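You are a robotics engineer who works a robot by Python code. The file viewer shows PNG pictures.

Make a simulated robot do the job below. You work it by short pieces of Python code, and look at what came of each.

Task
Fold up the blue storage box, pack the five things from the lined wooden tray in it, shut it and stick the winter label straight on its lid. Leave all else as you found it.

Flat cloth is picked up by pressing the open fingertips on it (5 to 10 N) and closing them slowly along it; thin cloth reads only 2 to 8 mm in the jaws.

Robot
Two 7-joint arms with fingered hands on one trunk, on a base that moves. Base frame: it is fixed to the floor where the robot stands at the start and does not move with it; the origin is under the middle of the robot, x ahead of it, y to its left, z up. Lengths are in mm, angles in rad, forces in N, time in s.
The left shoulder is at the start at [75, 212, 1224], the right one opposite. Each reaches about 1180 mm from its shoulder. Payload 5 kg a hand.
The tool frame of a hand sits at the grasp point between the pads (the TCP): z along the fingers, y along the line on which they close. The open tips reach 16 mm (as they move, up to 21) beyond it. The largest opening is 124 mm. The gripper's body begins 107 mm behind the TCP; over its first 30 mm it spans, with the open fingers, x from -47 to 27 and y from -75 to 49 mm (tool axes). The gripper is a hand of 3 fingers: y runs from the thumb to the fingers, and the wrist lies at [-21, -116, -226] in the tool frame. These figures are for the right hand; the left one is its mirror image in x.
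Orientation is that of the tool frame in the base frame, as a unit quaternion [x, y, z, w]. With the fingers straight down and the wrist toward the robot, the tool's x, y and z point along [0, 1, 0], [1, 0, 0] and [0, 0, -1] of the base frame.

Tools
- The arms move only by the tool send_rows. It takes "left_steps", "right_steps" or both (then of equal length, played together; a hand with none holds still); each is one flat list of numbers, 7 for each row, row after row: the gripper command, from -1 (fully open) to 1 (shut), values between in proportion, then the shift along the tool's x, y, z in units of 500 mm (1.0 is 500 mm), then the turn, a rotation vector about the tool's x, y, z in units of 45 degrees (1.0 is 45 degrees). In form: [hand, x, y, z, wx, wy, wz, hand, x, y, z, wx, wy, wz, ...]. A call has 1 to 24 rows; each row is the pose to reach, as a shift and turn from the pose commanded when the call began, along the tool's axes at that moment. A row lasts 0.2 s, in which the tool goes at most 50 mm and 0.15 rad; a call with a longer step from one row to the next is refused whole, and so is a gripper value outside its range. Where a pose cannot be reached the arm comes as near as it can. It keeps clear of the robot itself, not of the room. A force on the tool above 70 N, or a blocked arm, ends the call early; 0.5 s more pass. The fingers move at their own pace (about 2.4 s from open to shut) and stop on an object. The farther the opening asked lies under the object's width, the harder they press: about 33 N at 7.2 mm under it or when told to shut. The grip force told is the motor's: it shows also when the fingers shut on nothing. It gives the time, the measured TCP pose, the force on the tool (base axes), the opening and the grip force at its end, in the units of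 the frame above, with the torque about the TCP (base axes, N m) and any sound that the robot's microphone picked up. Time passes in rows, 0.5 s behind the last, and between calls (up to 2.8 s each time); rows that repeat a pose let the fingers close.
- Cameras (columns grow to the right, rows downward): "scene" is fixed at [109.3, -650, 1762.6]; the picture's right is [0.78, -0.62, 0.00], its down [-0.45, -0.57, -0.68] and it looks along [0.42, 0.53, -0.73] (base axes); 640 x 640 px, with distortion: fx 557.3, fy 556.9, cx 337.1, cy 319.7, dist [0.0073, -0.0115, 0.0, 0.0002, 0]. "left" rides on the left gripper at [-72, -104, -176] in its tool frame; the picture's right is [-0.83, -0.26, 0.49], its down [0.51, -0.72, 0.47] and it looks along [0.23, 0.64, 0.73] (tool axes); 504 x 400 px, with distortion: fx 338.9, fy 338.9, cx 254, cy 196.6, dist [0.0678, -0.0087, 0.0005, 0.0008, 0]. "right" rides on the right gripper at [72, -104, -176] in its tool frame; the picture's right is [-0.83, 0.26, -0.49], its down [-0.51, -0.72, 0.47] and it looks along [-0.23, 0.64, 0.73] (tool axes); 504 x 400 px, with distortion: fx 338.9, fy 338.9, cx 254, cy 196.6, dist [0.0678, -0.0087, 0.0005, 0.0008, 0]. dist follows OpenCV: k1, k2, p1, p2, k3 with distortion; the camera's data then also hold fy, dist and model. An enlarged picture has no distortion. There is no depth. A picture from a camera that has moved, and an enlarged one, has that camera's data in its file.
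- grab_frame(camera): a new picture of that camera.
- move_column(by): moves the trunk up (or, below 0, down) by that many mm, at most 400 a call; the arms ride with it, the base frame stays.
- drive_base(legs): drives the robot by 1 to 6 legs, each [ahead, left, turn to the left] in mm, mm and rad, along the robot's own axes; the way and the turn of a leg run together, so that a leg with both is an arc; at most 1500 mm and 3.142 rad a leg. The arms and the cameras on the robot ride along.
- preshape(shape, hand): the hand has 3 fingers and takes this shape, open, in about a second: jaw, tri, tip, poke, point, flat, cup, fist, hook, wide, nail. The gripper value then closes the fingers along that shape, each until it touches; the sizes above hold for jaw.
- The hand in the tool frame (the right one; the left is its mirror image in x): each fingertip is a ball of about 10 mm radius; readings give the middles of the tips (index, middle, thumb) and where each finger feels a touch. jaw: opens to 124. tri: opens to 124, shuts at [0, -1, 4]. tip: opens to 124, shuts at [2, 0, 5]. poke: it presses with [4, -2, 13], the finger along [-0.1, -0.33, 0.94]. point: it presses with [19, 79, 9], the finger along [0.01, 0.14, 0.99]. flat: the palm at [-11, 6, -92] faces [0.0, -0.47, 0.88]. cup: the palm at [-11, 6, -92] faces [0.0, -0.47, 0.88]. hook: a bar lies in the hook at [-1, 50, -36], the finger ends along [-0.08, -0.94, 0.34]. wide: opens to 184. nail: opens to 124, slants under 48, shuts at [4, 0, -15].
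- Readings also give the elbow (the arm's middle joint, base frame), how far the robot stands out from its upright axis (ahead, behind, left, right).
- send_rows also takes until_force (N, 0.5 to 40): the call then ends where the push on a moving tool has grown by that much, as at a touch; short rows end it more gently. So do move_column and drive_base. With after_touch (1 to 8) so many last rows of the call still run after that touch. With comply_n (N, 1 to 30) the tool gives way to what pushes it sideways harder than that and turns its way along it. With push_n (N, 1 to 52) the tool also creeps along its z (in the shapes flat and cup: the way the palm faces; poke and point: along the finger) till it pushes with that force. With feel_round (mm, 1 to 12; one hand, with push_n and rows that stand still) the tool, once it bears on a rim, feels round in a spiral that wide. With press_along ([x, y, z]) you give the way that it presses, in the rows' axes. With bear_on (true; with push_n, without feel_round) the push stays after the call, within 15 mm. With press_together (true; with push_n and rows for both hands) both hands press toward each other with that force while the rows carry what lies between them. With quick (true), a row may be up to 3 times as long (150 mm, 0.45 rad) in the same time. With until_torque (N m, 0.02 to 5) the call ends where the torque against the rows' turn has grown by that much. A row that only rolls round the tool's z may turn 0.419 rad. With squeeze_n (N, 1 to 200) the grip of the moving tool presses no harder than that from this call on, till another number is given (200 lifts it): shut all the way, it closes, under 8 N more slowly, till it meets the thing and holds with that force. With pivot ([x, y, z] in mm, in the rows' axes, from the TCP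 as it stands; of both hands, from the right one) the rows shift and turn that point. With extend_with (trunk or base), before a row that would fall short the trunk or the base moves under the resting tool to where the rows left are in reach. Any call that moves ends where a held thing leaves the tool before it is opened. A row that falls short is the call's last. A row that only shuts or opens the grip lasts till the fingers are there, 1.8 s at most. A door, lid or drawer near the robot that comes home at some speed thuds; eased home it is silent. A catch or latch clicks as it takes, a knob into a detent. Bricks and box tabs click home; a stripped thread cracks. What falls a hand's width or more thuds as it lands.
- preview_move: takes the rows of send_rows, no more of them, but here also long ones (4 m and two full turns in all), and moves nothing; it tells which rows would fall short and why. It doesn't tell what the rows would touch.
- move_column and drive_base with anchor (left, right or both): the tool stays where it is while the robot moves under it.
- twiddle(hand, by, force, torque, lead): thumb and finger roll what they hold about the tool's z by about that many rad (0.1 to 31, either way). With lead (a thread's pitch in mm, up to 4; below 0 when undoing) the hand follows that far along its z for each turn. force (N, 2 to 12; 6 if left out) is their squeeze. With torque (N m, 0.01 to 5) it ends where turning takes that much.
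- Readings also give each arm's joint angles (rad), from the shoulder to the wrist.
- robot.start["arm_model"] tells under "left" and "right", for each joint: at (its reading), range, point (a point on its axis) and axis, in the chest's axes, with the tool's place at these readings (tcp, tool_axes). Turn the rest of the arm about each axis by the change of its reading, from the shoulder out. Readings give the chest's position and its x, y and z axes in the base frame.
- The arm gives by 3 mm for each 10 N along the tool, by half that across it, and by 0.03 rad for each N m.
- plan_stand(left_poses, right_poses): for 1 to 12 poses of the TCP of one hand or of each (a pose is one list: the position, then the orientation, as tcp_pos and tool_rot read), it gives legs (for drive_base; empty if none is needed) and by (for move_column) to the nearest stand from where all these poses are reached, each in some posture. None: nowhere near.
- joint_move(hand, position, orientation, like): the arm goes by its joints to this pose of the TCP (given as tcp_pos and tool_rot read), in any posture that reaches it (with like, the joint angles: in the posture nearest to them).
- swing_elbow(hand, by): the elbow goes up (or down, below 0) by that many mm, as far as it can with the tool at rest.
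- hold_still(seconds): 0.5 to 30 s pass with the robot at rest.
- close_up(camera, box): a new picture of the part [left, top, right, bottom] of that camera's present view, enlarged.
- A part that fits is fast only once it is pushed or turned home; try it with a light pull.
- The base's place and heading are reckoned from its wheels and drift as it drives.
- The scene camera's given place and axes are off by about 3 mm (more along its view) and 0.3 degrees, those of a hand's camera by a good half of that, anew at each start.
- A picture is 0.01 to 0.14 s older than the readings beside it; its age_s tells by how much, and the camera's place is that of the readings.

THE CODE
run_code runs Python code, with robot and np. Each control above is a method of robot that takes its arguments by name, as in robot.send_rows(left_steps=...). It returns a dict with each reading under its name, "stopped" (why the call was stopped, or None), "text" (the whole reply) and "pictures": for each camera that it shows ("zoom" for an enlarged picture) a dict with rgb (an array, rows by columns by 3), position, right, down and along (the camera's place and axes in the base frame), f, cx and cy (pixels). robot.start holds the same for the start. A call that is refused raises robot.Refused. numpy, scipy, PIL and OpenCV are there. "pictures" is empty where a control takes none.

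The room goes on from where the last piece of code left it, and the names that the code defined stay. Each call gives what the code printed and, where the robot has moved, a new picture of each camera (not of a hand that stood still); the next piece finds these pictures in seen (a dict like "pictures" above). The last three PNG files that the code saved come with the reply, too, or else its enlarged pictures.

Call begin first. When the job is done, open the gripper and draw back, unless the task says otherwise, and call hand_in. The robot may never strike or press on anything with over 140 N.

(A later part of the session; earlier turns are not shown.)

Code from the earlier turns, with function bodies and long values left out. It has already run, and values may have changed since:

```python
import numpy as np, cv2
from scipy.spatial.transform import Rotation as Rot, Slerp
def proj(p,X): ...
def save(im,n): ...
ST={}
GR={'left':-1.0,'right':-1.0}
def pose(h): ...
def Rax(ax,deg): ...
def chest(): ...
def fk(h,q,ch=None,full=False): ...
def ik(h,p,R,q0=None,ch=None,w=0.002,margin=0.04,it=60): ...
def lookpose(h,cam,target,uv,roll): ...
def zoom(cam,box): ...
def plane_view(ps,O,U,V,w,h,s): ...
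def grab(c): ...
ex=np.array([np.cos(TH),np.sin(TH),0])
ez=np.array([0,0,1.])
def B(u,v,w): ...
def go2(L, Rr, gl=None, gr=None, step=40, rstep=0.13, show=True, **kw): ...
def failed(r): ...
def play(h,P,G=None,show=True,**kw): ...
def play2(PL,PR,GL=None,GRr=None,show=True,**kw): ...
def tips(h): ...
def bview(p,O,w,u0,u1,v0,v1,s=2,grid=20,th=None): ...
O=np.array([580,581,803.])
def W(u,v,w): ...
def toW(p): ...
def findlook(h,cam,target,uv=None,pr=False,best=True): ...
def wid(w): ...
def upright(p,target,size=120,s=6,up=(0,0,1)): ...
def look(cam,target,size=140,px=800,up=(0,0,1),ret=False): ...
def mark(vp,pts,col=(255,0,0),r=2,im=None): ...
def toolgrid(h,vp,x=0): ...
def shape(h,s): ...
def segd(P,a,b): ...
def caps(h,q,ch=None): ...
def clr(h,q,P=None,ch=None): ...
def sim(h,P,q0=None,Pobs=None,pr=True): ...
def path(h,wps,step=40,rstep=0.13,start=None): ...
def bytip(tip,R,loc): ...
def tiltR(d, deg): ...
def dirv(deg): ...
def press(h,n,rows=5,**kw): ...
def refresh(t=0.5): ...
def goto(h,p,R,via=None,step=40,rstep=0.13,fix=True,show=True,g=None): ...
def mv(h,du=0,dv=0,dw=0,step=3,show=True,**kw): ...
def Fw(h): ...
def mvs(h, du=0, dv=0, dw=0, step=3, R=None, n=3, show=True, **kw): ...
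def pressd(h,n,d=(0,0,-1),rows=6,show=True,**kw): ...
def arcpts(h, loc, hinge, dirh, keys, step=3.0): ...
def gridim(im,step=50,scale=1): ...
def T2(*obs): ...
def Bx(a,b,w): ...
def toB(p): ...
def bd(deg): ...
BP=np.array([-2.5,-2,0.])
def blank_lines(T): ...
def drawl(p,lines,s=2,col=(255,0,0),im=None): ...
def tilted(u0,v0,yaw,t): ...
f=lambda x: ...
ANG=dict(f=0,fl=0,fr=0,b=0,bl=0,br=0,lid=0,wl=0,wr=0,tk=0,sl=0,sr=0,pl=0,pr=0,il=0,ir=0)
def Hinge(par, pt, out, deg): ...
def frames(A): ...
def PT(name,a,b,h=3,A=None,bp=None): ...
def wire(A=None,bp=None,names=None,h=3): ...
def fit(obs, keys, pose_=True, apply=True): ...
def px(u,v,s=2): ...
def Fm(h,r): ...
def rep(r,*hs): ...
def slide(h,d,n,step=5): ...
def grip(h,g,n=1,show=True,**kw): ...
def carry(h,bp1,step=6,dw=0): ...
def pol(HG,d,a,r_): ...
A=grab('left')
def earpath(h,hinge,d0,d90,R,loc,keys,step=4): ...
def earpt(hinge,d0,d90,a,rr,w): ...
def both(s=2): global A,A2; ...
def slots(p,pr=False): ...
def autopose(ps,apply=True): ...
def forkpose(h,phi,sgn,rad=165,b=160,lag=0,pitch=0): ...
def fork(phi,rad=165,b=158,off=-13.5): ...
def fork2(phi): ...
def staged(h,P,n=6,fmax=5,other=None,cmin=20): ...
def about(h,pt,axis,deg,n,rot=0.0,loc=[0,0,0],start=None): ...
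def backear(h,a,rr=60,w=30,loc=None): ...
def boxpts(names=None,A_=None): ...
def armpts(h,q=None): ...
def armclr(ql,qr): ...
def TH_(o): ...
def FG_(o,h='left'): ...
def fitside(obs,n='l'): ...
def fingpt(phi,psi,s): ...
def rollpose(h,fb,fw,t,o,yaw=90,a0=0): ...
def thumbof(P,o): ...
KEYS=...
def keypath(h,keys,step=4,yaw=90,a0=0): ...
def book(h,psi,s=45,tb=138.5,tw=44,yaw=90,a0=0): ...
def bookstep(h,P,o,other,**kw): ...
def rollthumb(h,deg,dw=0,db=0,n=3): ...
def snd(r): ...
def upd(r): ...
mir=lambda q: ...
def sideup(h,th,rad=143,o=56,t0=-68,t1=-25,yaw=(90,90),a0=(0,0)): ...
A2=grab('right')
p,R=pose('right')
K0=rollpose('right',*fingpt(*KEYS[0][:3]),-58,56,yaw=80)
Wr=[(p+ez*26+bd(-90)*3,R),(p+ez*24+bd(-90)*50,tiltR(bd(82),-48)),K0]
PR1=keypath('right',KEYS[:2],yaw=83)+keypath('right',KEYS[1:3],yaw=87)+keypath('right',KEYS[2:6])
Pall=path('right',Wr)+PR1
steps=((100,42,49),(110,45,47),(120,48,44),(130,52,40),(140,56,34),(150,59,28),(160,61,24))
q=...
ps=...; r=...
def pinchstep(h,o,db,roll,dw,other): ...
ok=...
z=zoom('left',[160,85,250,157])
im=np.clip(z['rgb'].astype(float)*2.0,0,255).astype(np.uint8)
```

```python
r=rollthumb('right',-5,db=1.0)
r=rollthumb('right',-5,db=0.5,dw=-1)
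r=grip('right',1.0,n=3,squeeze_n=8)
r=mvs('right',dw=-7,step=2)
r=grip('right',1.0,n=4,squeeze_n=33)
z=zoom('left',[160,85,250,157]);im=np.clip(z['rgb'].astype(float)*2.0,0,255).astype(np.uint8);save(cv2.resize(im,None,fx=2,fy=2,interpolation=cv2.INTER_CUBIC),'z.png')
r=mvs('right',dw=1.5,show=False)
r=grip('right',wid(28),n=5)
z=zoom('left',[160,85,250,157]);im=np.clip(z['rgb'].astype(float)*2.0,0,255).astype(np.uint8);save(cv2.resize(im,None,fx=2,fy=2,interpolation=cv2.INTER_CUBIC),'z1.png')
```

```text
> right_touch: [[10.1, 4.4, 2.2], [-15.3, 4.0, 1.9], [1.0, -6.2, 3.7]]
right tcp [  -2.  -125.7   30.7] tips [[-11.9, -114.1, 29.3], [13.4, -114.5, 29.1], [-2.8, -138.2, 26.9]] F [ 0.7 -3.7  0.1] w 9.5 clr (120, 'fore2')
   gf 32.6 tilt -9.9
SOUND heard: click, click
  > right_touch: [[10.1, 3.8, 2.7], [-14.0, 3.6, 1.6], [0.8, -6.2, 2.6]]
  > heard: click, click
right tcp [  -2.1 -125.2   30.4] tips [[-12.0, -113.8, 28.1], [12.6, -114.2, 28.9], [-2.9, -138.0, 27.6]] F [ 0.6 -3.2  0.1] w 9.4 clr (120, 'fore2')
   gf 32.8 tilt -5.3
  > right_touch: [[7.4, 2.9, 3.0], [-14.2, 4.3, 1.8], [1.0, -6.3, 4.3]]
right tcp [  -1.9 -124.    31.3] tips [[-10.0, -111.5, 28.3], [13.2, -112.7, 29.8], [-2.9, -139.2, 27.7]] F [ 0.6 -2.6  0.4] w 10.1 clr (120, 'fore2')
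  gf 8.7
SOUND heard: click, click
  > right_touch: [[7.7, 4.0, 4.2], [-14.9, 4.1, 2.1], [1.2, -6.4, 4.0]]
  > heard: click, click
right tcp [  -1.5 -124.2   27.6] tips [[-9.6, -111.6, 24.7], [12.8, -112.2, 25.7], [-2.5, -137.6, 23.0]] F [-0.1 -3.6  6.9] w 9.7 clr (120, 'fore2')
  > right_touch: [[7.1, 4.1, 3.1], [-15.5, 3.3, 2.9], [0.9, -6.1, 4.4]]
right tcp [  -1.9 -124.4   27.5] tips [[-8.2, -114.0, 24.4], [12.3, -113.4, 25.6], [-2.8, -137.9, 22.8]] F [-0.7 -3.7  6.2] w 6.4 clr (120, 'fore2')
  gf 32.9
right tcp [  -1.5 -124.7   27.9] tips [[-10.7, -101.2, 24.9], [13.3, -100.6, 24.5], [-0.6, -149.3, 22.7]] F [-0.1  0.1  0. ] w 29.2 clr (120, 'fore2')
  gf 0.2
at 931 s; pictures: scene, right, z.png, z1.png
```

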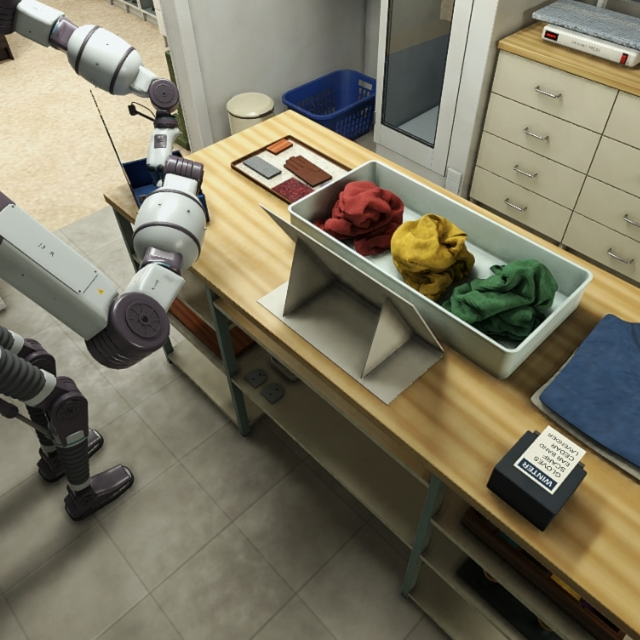

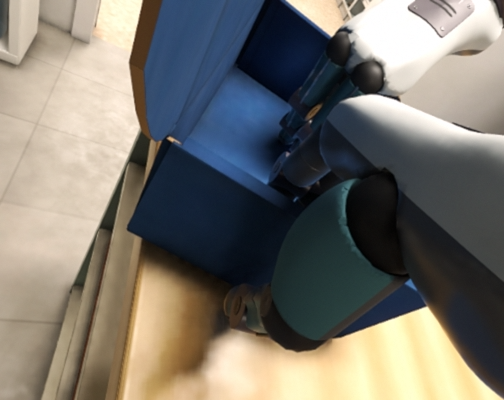

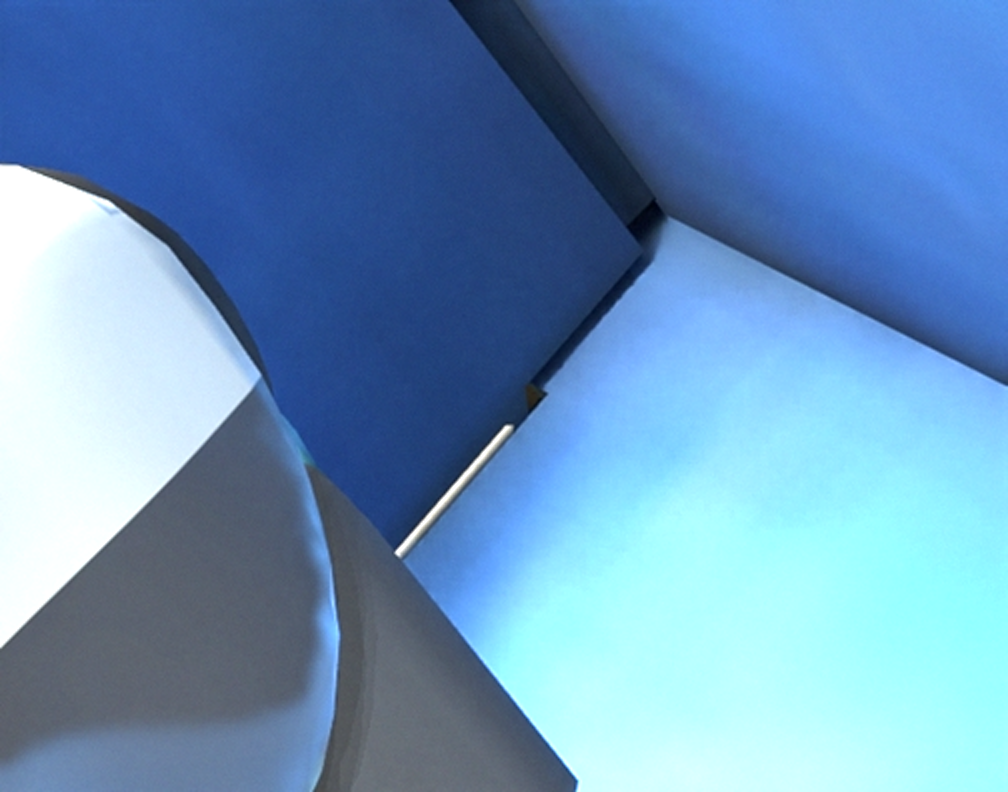

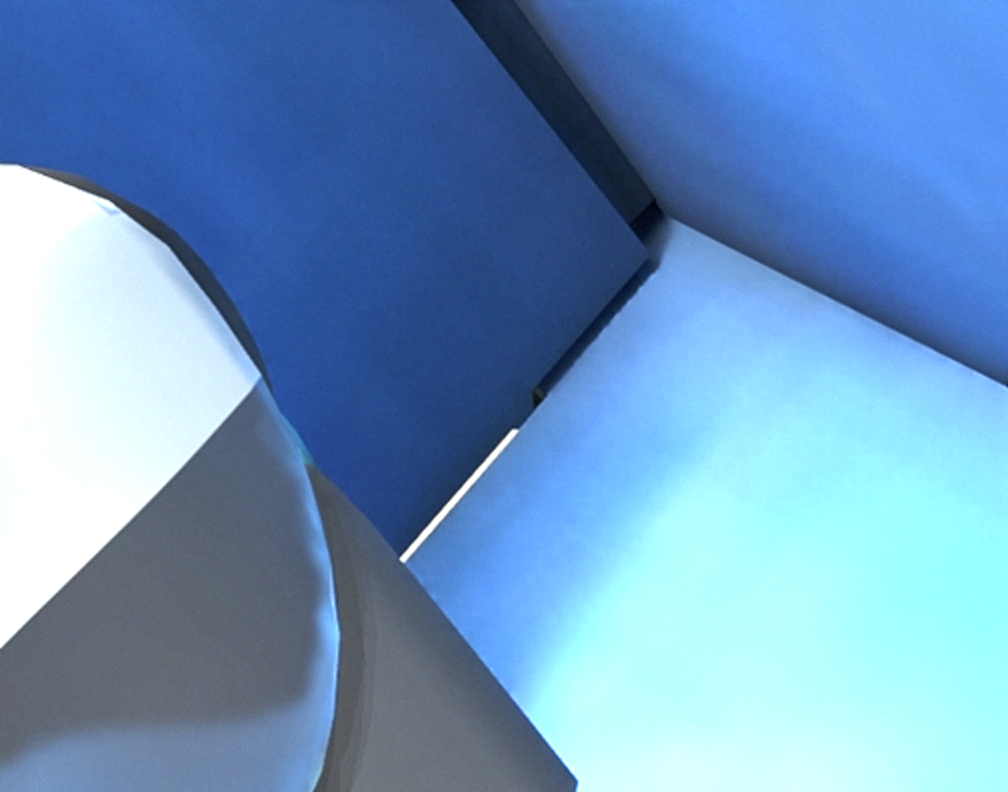

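```python
ANG['pr']=ANG['ir']=90
p,R=pose('right')
Rt=tiltR(bd(90),-30)
P1=bytip(Bx(0,-122.5,118),Rt,TH_(28));P2=bytip(Bx(0,-122.5,102),Rt,TH_(28))
r=goto('right',*P2,via=[(p+ez*85,R),P1],step=12)
r=pressd('right',14,rows=10)
z=zoom('left',[160,85,250,157]);im=np.clip(z['rgb'].astype(float)*2.0,0,255).astype(np.uint8);save(cv2.resize(im,None,fx=2,fy=2,interpolation=cv2.INTER_CUBIC),'z.png')
r=mvs('right',dw=30,step=10)
z=zoom('left',[160,85,250,157]);im=np.clip(z['rgb'].astype(float)*2.0,0,255).astype(np.uint8);save(cv2.resize(im,None,fx=2,fy=2,interpolation=cv2.INTER_CUBIC),'z1.png')
```

```text
right tcp [   1.1 -102.9  116.7] tips [[-8.1, -80.3, 123.7], [15.9, -79.6, 123.7], [2.1, -123.1, 101.7]] F [ 0.3 -0.1 -0.3] w 29.2 clr (113, 'fore2')
  > right_touch: [-, -, [3.1, -30.5, 9.5]]
right tcp [   2.1 -101.   108.8] tips [[-7.1, -78.4, 115.9], [16.9, -77.6, 115.8], [2.7, -118.1, 95.1]] F [ 0.8  2.1 11.7] w 28.3 clr (115, 'fore2')
right tcp [   1.4 -102.8  132.4] tips [[-7.8, -80.3, 139.5], [16.2, -79.5, 139.4], [1.7, -122.1, 116.9]] F [-0.2 -0.  -0. ] w 28.1 clr (109, 'fore2')
at 940 s; pictures: scene, right, z.png, z1.png
```

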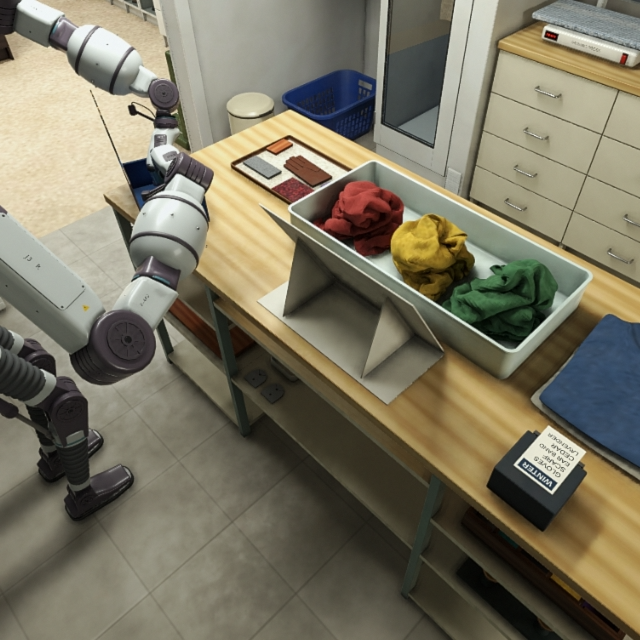

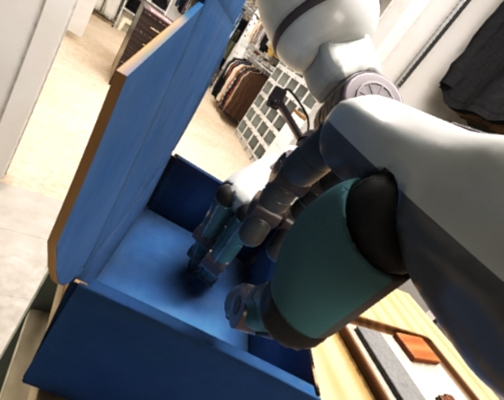

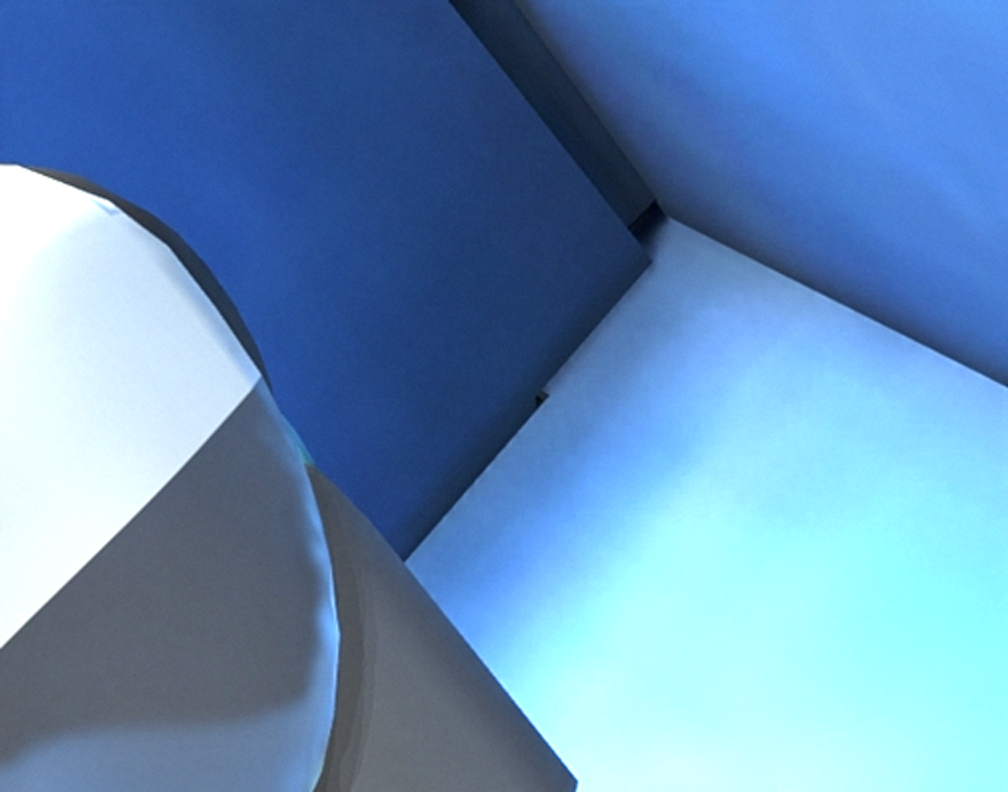

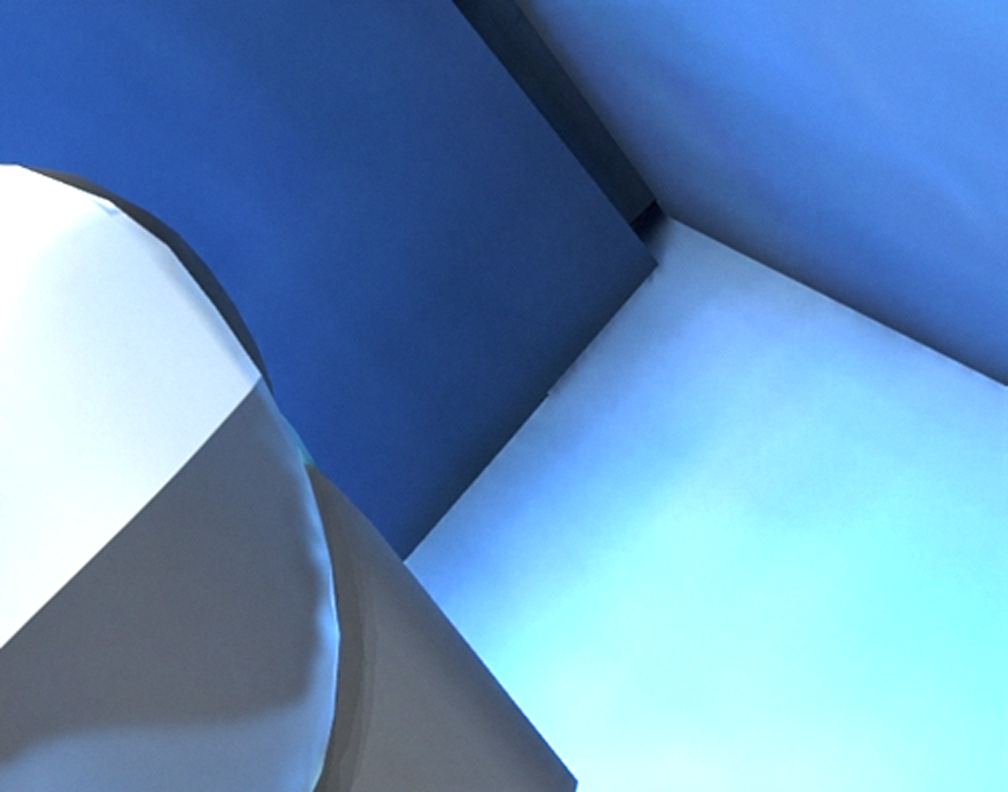

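```python
p,R=pose('left')
Wl=[(p+ez*20,R),(Bx(15,50,135),R),(Bx(45,200,190),tiltR(bd(-90),-10)),(W(90,390,220),tiltR(dirv(-85),-12))]
q=sim('left',path('left',Wl),Pobs=boxpts(['lid','tk','wl']))
r=goto('left',*Wl[-1],via=Wl[:-1],step=25)
Rp=tiltR(bd(90),-6)
r=grip('right',wid(36),n=3)
Wr=[(Bx(18,-124,120),Rp),(Bx(18,-124,52),Rp)]
q=sim('right',path('right',Wr),Pobs=boxpts(['lid','tk','wr']))
r=goto('right',*Wr[0],step=15)
both()
```

```text
left err 0.0 0.0 clear (52, 'fore2') q [ 1.85  1.06 -1.94  1.51  2.54 -0.97 -1.49] elbow [ 203.77 1236.21 1355.22]
left tcp [ 11.6 278.7 219.8] tips [[6.1, 270.9, 216.8], [26.7, 281.9, 216.8], [11.7, 284.0, 216.8]] F [ 0.2 -0.   0.1] w 0.2 clr (728, 'hand')
right tcp [   2.7 -101.7  131.4] tips [[-6.6, -75.4, 140.1], [17.9, -76.7, 140.3], [3.1, -125.5, 114.3]] F [ 0.1  0.  -0.1] w 34.7 clr (108, 'fore2')
  gf 0.0
right err 0.0 0.0 clear (49, 'cam') q [ 0.61  0.71 -0.7   1.95  1.15 -1.06 -0.52] elbow [ 243.84  114.48 1017.29]
right tcp [  18.9 -123.7  118.1] tips [[9.6, -96.1, 115.6], [34.1, -97.3, 116.2], [19.3, -152.3, 111.9]] F [-0.  -0.2  0. ] w 34.3 clr (91, 'fore2')
at 949 s; pictures: scene, right, left, a.png, b.png
```

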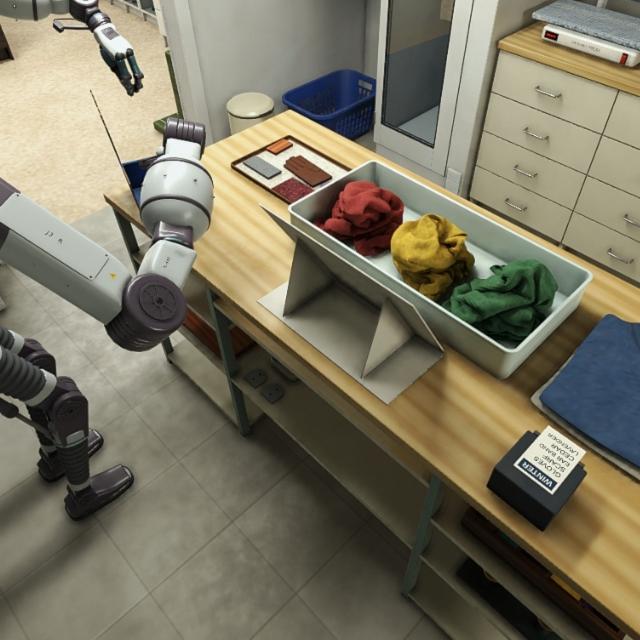

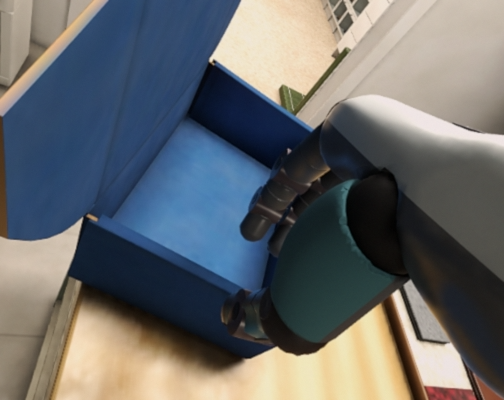

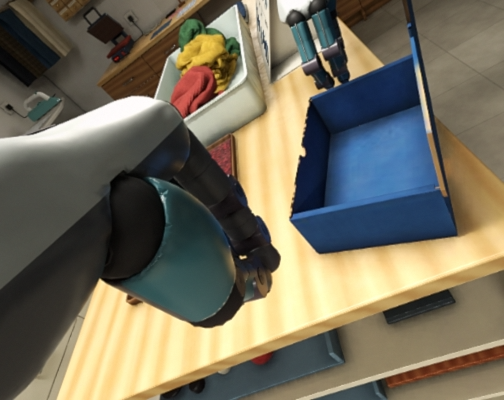

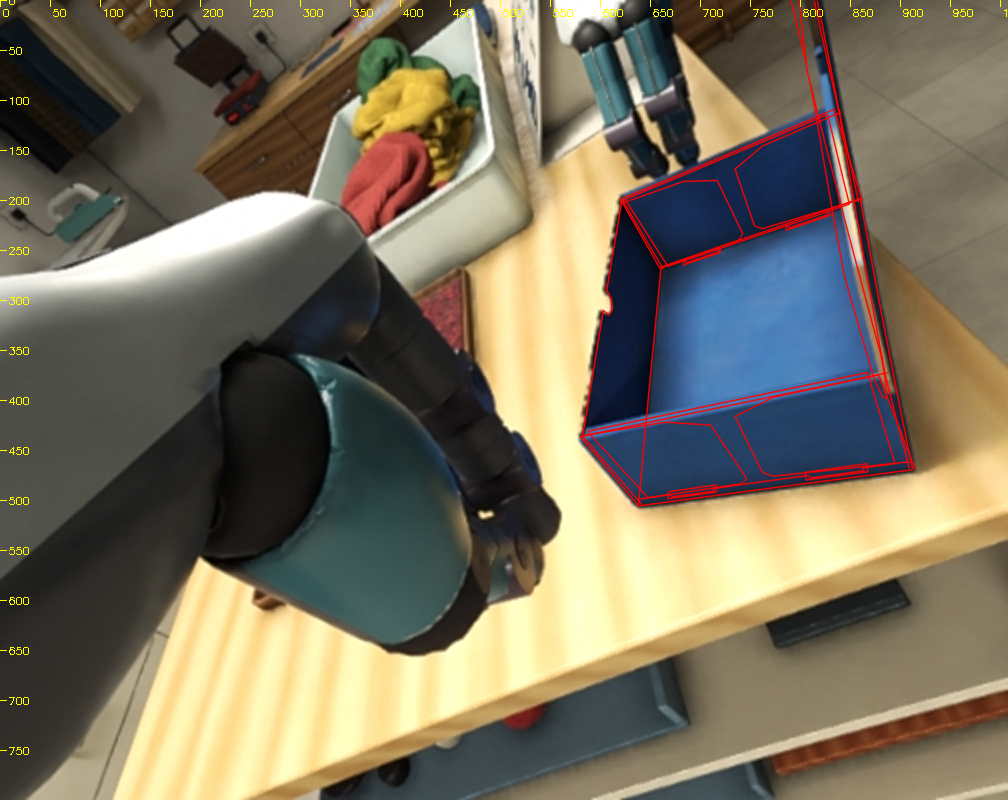

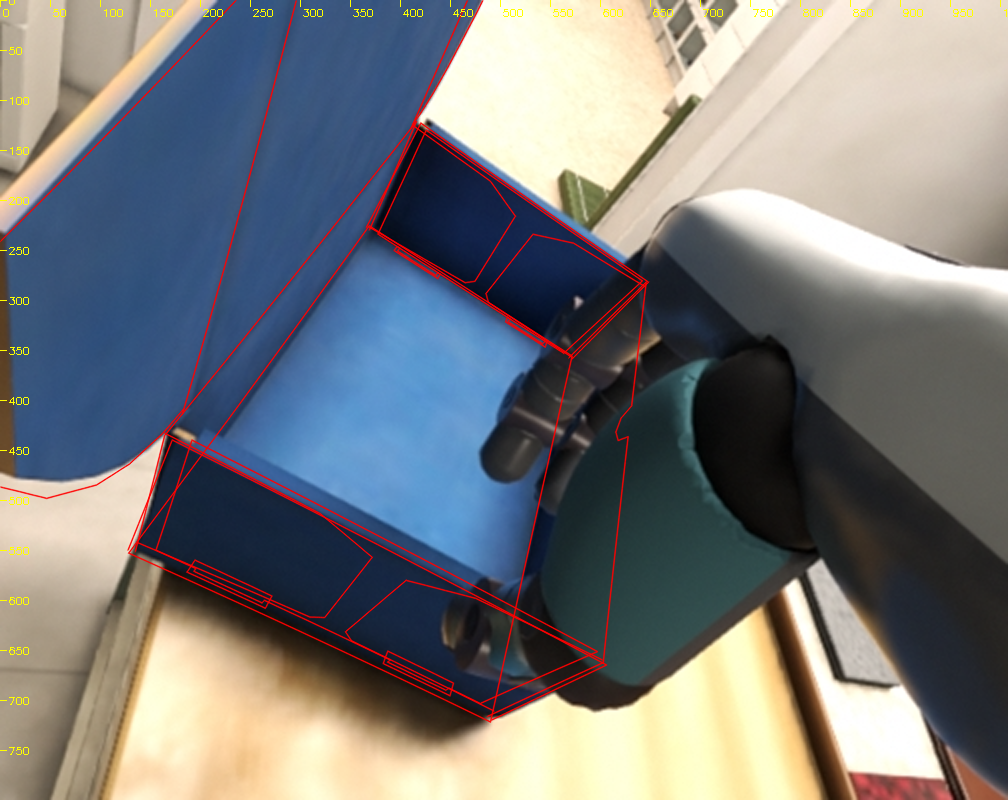

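```python
r=upd(robot.swing_elbow(hand='right',by=260));print(r['stopped'],ST['right_elbow'],ST['right_joint angles'],clr('right',ST['right_joint angles']))
tgt=[20,140,2.0]
bp0=BP.copy();q=np.array(ST['right_joint angles']);okk=True
for t in (0,0.33,0.66,1):
    BP[:]=bp0+(np.array(tgt)-bp0)*t;q,e,a=ik('right',Bx(18,-123,52),tiltR(bd(90),-6),q);c=clr('right',q);okk&=c[0]>45;print(round(e,1),q,c,clr('right',q,boxpts(['lid','tk','wr'])),clr('left',ST['left_joint angles'],boxpts(['lid','tk','wl'])))
BP[:]=bp0
if okk:
    r=goto('right',Bx(18,-123,52),tiltR(bd(90),-6),step=10)
    r=grip('right',1.0,n=6,squeeze_n=32)
    r=carry('right',tgt,step=5)
    r=grip('right',wid(36),n=4)
    p,R=pose('right');r=goto('right',p+ez*90,R,step=15)
    both()
```

```text
None [387.4, 60.7, 1298.3] [1.646, 0.941, -1.906, 2.03, 1.396, -0.459, -0.166] (91, 'fore2')
0.0 [ 1.56  0.89 -1.94  1.95  1.33 -0.38 -0.17] (59, 'fore2') (49, 'cam') (148, 'hand')
0.0 [ 1.6   0.84 -1.96  1.85  1.73 -0.4  -0.61] (48, 'fore2') (49, 'cam') (159, 'hand')
0.2 [ 1.55  0.8  -1.87  1.74  1.94 -0.53 -0.91] (37, 'fore2') (49, 'cam') (170, 'hand')
0.2 [ 1.51  0.75 -1.79  1.61  2.06 -0.68 -1.13] (32, 'fore2') (49, 'cam') (183, 'hand')
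at 952 s; pictures: scene
```

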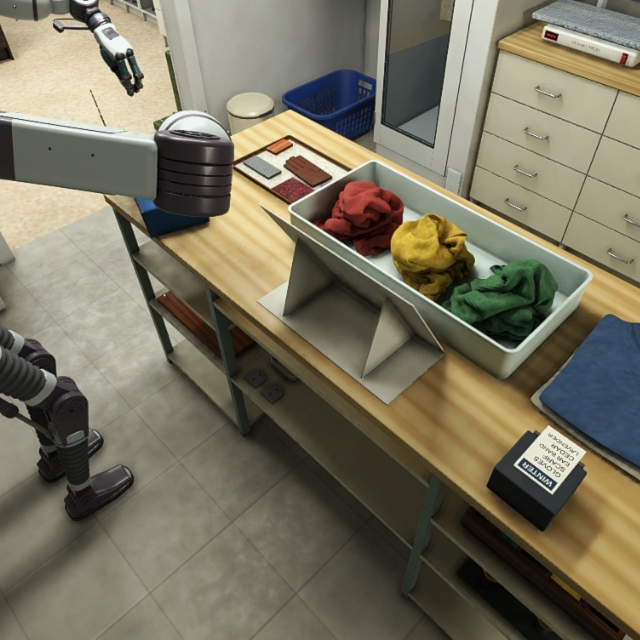

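```python
Rp=tiltR(bd(90),0)
r=goto('right',Bx(24,-123,120),Rp,step=15)
r=upd(robot.swing_elbow(hand='right',by=50));print(r['stopped'],ST['right_elbow'],ST['right_joint angles'],clr('right',ST['right_joint angles']))
tgt=[20,145,2.0]
bp0=BP.copy();q=np.array(ST['right_joint angles']);okk=True
for t in (0,0.33,0.66,1):
    BP[:]=bp0+(np.array(tgt)-bp0)*t;q,e,a=ik('right',Bx(24,-123,55),tiltR(bd(90),0),q);c=clr('right',q);okk&=c[0]>50;print(round(e,1),q,c,clr('right',q,boxpts(['lid','tk','wr'])))
BP[:]=bp0
if okk:
    r=goto('right',Bx(24,-123,55),Rp,step=10)
    r=grip('right',1.0,n=6,squeeze_n=32)
    r=carry('right',tgt,step=5)
    r=grip('right',wid(36),n=4)
    p,R=pose('right');r=goto('right',p+ez*90,R,step=15)
    both()
```

```text
right tcp [  24.3 -124.4  120.4] tips [[15.0, -97.2, 114.8], [39.5, -98.3, 115.6], [24.7, -153.5, 117.4]] F [-0.1 -0.   0. ] w 34.3 clr (104, 'fore2')
None [417.9, 91.1, 1347.5] [1.82, 0.848, -2.094, 2.011, 1.405, -0.471, -0.063] (117, 'fore2')
0.0 [ 1.72  0.81 -2.12  1.93  1.31 -0.39 -0.04] (79, 'fore2') (43, 'cam')
0.0 [ 1.76  0.75 -2.14  1.83  1.7  -0.39 -0.47] (79, 'fore2') (43, 'cam')
0.2 [ 1.7   0.72 -2.04  1.73  1.91 -0.51 -0.79] (73, 'fore2') (43, 'cam')
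0.2 [ 1.64  0.68 -1.95  1.61  2.03 -0.64 -1.01] (70, 'fore2') (43, 'cam')
right tcp [  24.6 -125.3   54.8] tips [[15.3, -98.0, 49.5], [39.8, -99.1, 50.3], [25.0, -154.3, 51.5]] F [ 0.3 -0.6  0.1] w 34.3 clr (78, 'fore2')
  > right_touch: [[6.5, 4.2, 4.3], [-15.2, 4.6, 4.4], [-0.8, -5.1, 3.7]]
right tcp [  24.6 -124.9   54.7] tips [[17.9, -113.7, 50.4], [39.4, -113.4, 49.7], [25.1, -137.5, 51.7]] F [0.1 0.2 0. ] w 5.0 clr (78, 'fore2')
  gf 31.7
  > right_touch: [[6.7, 5.0, 3.3], [-15.3, 3.7, 3.9], [-0.8, -4.9, 3.3]]
right tcp [  24.6 -124.7   53.4] tips [[17.9, -113.5, 49.1], [39.8, -114.1, 49.7], [24.5, -137.6, 50.3]] F [-0.2  0.2  0.4] w 4.7 clr (64, 'fore2')
right tcp [  24.6 -124.5   53.4] tips [[16.7, -97.0, 48.4], [39.5, -96.2, 49.8], [26.3, -153.2, 50.2]] F [-0.1 -0.   0. ] w 36.2 clr (65, 'fore2')
  gf 0.0
right tcp [  25.1 -127.1  143.2] tips [[17.2, -99.7, 138.2], [40.0, -98.8, 139.6], [26.8, -155.8, 140.0]] F [ 0.3 -0.2  0.2] w 36.2 clr (118, 'fore2')
at 968 s; pictures: scene, right, a.png, b.png
```

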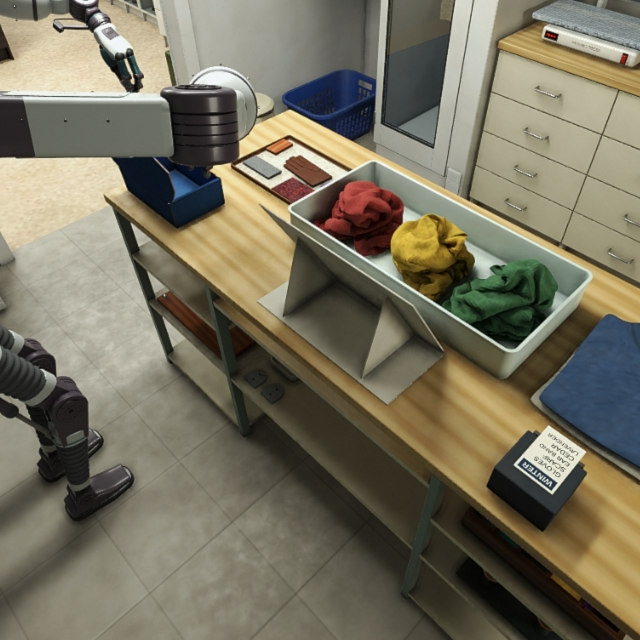

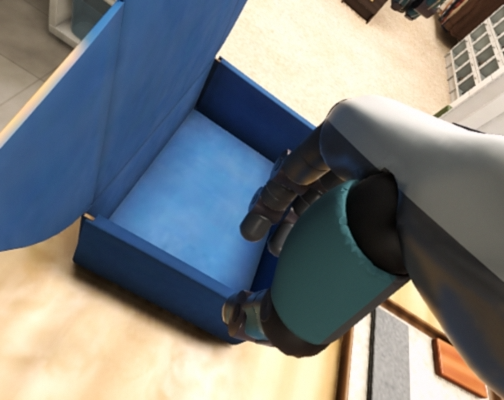

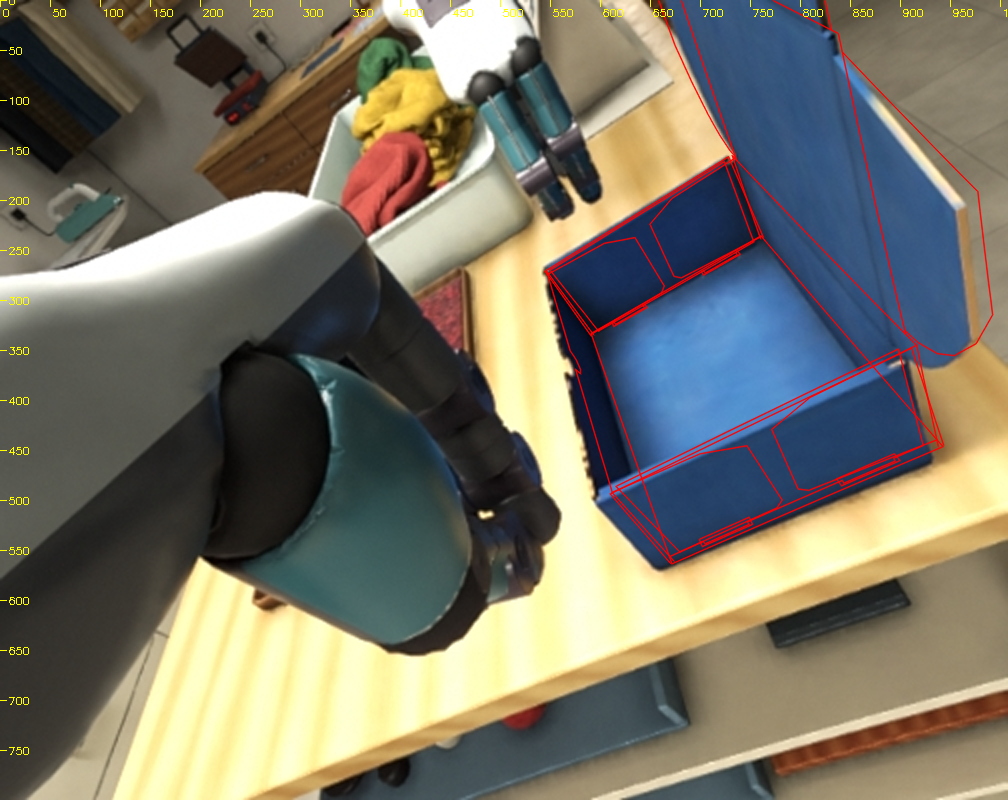

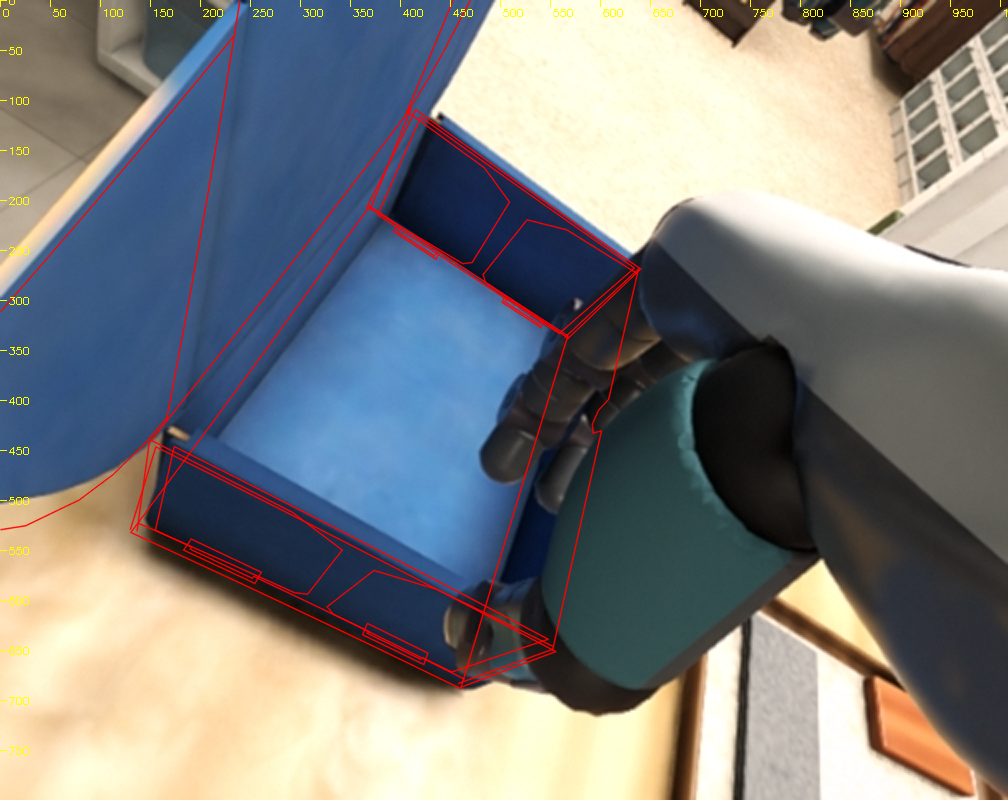

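```python
fit([(A,'sl',(-82.5,127,0),px(931,462)),(A,'sl',(82.5,127,0),px(659,569)),(A2,'sr',(-82.5,-127,0),px(147,523)),(A2,'sr',(82.5,-127,0),px(467,685))],[])
LIDP=boxpts(['lid','tk','wl','wr'])
for cam,tg in ((W(200,-20,380),W(340,-10,0)),(W(230,-60,400),W(340,-10,0))):
    for roll in range(0,360,20):
        p,R=lookpose('right',cam,tg,(129,190),roll);q,e,a=ik('right',p,R)
        if e<2 and a<0.02: print(roll,toW(p).round(0),R[:,2].round(2),R[:,1].round(2),q,round(Rot.from_matrix(pose('right')[1].T@R).magnitude(),2),clr('right',q),clr('right',q,LIDP))
```

```text
pose [ 26.5 149.1   0.5] {} res mm [ 2.3  1.8 -0.5  5.  -2.6  2.  -0.2  3.7]
0 [250.  71. 190.] [ 0.72  0.31 -0.62] [-0.57 -0.24 -0.78] [ 1.86  0.38 -1.97  1.44  1.49 -1.03 -2.31] 1.97 (251, 'fore1') (154, 'fore2')
20 [278.  72. 200.] [ 0.78  0.14 -0.61] [-0.62  0.05 -0.78] [ 1.86  0.34 -1.96  1.34  1.54 -0.99 -2.03] 1.66 (263, 'fore1') (170, 'fore2')
40 [306.  63. 210.] [ 0.78 -0.05 -0.62] [-0.57  0.34 -0.74] [ 1.86  0.3  -1.96  1.24  1.58 -0.96 -1.76] 1.36 (272, 'fore1') (189, 'fore2')
60 [329.  44. 218.] [ 0.72 -0.22 -0.66] [-0.43  0.59 -0.68] [ 1.87  0.28 -1.97  1.14  1.62 -0.93 -1.49] 1.08 (277, 'fore1') (208, 'fore2')
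80 [344.  19. 223.] [ 0.61 -0.36 -0.71] [-0.22  0.78 -0.59] [ 1.88  0.28 -1.99  1.07  1.65 -0.89 -1.21] 0.84 (281, 'fore1') (226, 'fore2')
100 [351. -11. 225.] [ 0.46 -0.45 -0.77] [ 0.04  0.87 -0.49] [ 1.9   0.29 -2.03  1.04  1.68 -0.86 -0.91] 0.7 (282, 'fore1') (243, 'fore2')
120 [347. -41. 223.] [ 0.29 -0.47 -0.83] [ 0.32  0.87 -0.38] [ 1.92  0.32 -2.08  1.04  1.68 -0.83 -0.57] 0.72 (278, 'fore2') (257, 'fore2')
140 [335. -69. 217.] [ 0.12 -0.44 -0.89] [ 0.58  0.76 -0.3 ] [ 1.95  0.36 -2.14  1.09  1.66 -0.8  -0.19] 0.88 (267, 'fore2') (267, 'cam')
160 [314. -89. 209.] [-0.03 -0.34 -0.94] [ 0.79  0.56 -0.23] [ 1.99  0.41 -2.21  1.17  1.62 -0.78  0.21] 1.12 (257, 'fore2') (267, 'cam')
180 [ 287. -101.  199.] [-0.14 -0.2  -0.97] [ 0.93  0.31 -0.2 ] [ 2.03  0.46 -2.27  1.27  1.56 -0.77  0.64] 1.41 (246, 'fore2') (267, 'cam')
200 [ 259. -102.  188.] [-0.2  -0.03 -0.98] [ 0.98  0.01 -0.2 ] [ 2.05  0.5  -2.3   1.38  1.49 -0.8   1.07] 1.71 (233, 'fore2') (263, 'fore2')
220 [231. -93. 178.] [-0.2   0.16 -0.97] [ 0.93 -0.27 -0.24] [ 2.04  0.55 -2.27  1.48  1.42 -0.86  1.49] 2.03 (217, 'fore2') (242, 'wrist')
240 [208. -75. 170.] [-0.14  0.33 -0.93] [ 0.79 -0.53 -0.31] [ 1.99  0.59 -2.19  1.56  1.35 -0.95  1.89] 2.35 (200, 'fore2') (211, 'wrist')
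260 [192. -49. 165.] [-0.03  0.47 -0.88] [ 0.58 -0.71 -0.4 ] [ 1.91  0.62 -2.06  1.62  1.29 -1.06  2.26] 2.68 (182, 'fore2') (180, 'wrist')
280 [186. -19. 164.] [ 0.12  0.56 -0.82] [ 0.32 -0.81 -0.5 ] [ 1.8   0.63 -1.91  1.65  1.25 -1.17  2.62] 3.01 (166, 'fore2') (155, 'wrist')
320 [202.  38. 171.] [ 0.46  0.55 -0.7 ] [-0.22 -0.69 -0.69] [ 1.84  0.5  -1.97  1.6   1.37 -1.1  -2.93] 2.62 (209, 'fore2') (142, 'wrist')
340 [223.  59. 180.] [ 0.61  0.45 -0.65] [-0.43 -0.5  -0.75] [ 1.85  0.44 -1.97  1.53  1.43 -1.07 -2.61] 2.3 (232, 'fore2') (147, 'fore2')
0 [236.  39. 207.] [ 0.55  0.51 -0.66] [-0.51 -0.43 -0.75] [ 1.82  0.51 -1.85  1.47  1.58 -1.11 -2.78] 2.24 (218, 'fore2') (191, 'fore2')
20 [264.  50. 216.] [ 0.66  0.37 -0.66] [-0.65 -0.17 -0.74] [ 1.83  0.45 -1.85  1.38  1.63 -1.08 -2.48] 1.91 (237, 'fore1') (197, 'fore2')
40 [293.  50. 224.] [ 0.72  0.19 -0.67] [-0.69  0.12 -0.71] [ 1.83  0.39 -1.85  1.27  1.69 -1.05 -2.2 ] 1.58 (248, 'fore1') (211, 'fore2')
60 [321.  40. 231.] [ 0.72  0.01 -0.7 ] [-0.64  0.41 -0.65] [ 1.83  0.35 -1.85  1.14  1.74 -1.03 -1.94] 1.27 (256, 'fore1') (227, 'fore2')
80 [345.  21. 235.] [ 0.65 -0.16 -0.74] [-0.49  0.65 -0.57] [ 1.83  0.31 -1.86  1.03  1.78 -1.   -1.68] 0.97 (260, 'upper') (242, 'fore2')
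100 [361.  -5. 236.] [ 0.54 -0.29 -0.79] [-0.27  0.83 -0.49] [ 1.84  0.3  -1.88  0.93  1.82 -0.97 -1.41] 0.72 (264, 'fore1') (255, 'fore2')
120 [367. -35. 234.] [ 0.38 -0.37 -0.85] [-0.    0.91 -0.41] [ 1.84  0.3  -1.92  0.88  1.84 -0.95 -1.12] 0.57 (263, 'fore1') (268, 'fore2')
140 [363. -65. 229.] [ 0.2  -0.4  -0.89] [ 0.28  0.9  -0.33] [ 1.86  0.33 -1.97  0.87  1.86 -0.91 -0.8 ] 0.61 (261, 'fore1') (282, 'fore2')
160 [350. -92. 222.] [ 0.03 -0.36 -0.93] [ 0.55  0.78 -0.28] [ 1.89  0.37 -2.04  0.92  1.86 -0.88 -0.44] 0.81 (252, 'fore2') (296, 'fore2')
180 [ 328. -111.  214.] [-0.13 -0.26 -0.96] [ 0.77  0.59 -0.26] [ 1.93  0.43 -2.12  1.01  1.84 -0.84 -0.05] 1.09 (242, 'fore2') (305, 'fore2')
200 [ 301. -122.  205.] [-0.24 -0.11 -0.96] [ 0.91  0.32 -0.26] [ 1.98  0.48 -2.21  1.13  1.82 -0.81  0.37] 1.4 (236, 'fore2') (305, 'fore2')
220 [ 271. -123.  197.] [-0.3   0.06 -0.95] [ 0.95  0.03 -0.3 ] [ 2.04  0.51 -2.3   1.25  1.79 -0.78  0.8 ] 1.72 (231, 'fore2') (300, 'fore2')
240 [ 243. -112.  190.] [-0.29  0.24 -0.92] [ 0.9  -0.25 -0.35] [ 2.09  0.52 -2.37  1.36  1.77 -0.77  1.23] 2.04 (227, 'fore2') (289, 'fore2')
260 [220. -93. 186.] [-0.23  0.41 -0.88] [ 0.75 -0.5  -0.43] [ 2.13  0.52 -2.43  1.46  1.76 -0.76  1.65] 2.37 (226, 'fore2') (265, 'wrist')
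280 [204. -67. 185.] [-0.12  0.54 -0.83] [ 0.53 -0.67 -0.51] [ 2.15  0.5  -2.45  1.54  1.78 -0.76  2.05] 2.71 (232, 'fore2') (236, 'wrist')
300 [197. -37. 187.] [ 0.04  0.63 -0.78] [ 0.26 -0.76 -0.6 ] [ 2.15  0.49 -2.42  1.57  1.78 -0.79  2.44] 3.04 (241, 'fore2') (211, 'wrist')
at 968 s; pictures: none, as the robot has not moved
```

```python
p,R=lookpose('right',W(200,-20,380),W(340,-10,0),(129,190),120)
p0,R0=pose('right')
Wr=[(p0+ez*50+ex*60,R0),(p,R)]
q=sim('right',path('right',Wr));sim('right',path('right',Wr),Pobs=LIDP)
r=goto('right',p,R,via=Wr[:1],step=30)
refresh();T1=grab('right')
zs=[T1]+[zoom('right',b) for b in ([0,0,252,200],[0,100,252,300],[0,200,252,400])]
save(bview(zs,O,812,200,520,-240,200,2.4),'t.png')
```

```text
right err 0.0 0.0 clear (134, 'fore2') q [ 1.92  0.32 -2.09  1.04  1.68 -0.82 -0.57] elbow [ 515.46  322.19 1398.09]
right err 0.0 0.0 clear (115, 'hand') q [ 1.92  0.32 -2.09  1.04  1.68 -0.82 -0.57] elbow [ 515.46  322.19 1398.09]
right tcp [ 320.2 -194.2  220.4] tips [[326.0, -172.3, 202.3], [346.1, -176.9, 212.2], [309.1, -219.2, 229.2]] F [ 0.1  0.2 -0.1] w 36.2 clr (279, 'fore2')
at 972 s; pictures: scene, right, t.png
```

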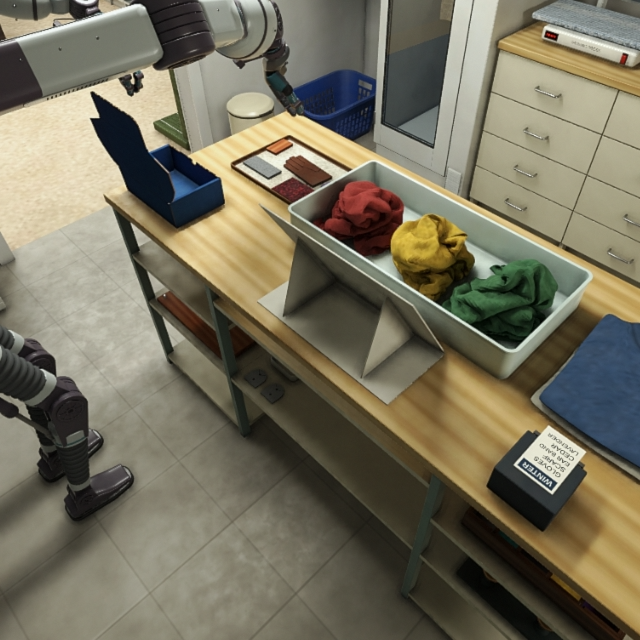

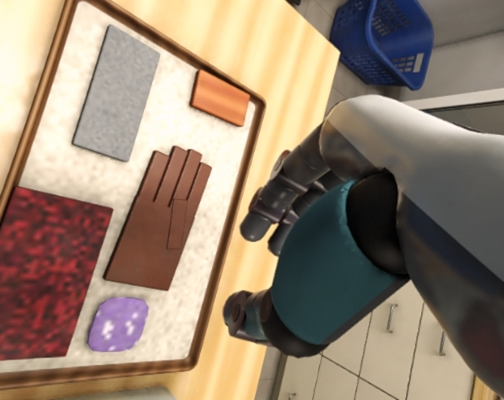

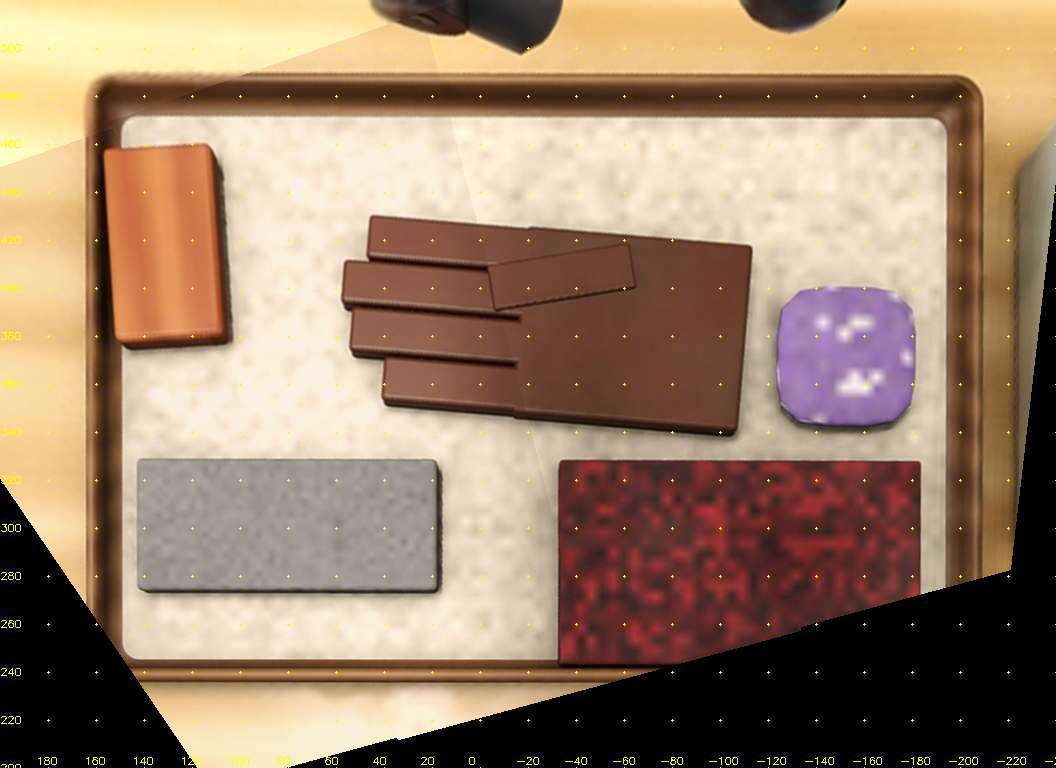

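```python
res=findlook('left',W(170,330,210),W(350,0,10));p,R=res
q=sim('left',path('left',[(p,R)]),Pobs=boxpts());print(toW(p),armclr(q,ST['right_joint angles']))
r=goto('left',p,R,step=30)
refresh();T2p=grab('left');T1=grab('right')
c=proj(T2p,[W(230,160,10),W(490,160,10),W(490,-210,10),W(230,-210,10)]);print(c.round())
lo=np.maximum(c.min(0)-5,0);hi=np.minimum(c.max(0)+5,[504,400])
ZL=zoom('left',[lo[0],lo[1],hi[0],hi[1]]);save(gridim(cv2.resize(ZL['rgb'],None,fx=2,fy=2,interpolation=cv2.INTER_CUBIC)),'zl.png')
save(gridim(cv2.resize(T1['rgb'],None,fx=2,fy=2,interpolation=cv2.INTER_CUBIC)),'zr.png')
```

```text
left err 0.0 0.0 clear (132, 'cam') q [ 1.42  0.6  -1.52  1.    2.73 -0.57 -1.84] elbow [ 348.22 1091.93 1206.88]
[333.82 209.9  134.41] (152, 'hand', 'hand')
left tcp [308.9  58.5 136.1] tips [[304.3, 50.2, 132.6], [324.1, 61.1, 138.5], [310.3, 63.2, 132.5]] F [-0.1 -0.2 -0. ] w 0.2 clr (620, 'hand')
[[549. 264.]
 [276. 342.]
 [325. 156.]
 [466.  47.]]
at 977 s; pictures: scene, left, zl.png, zr.png
```

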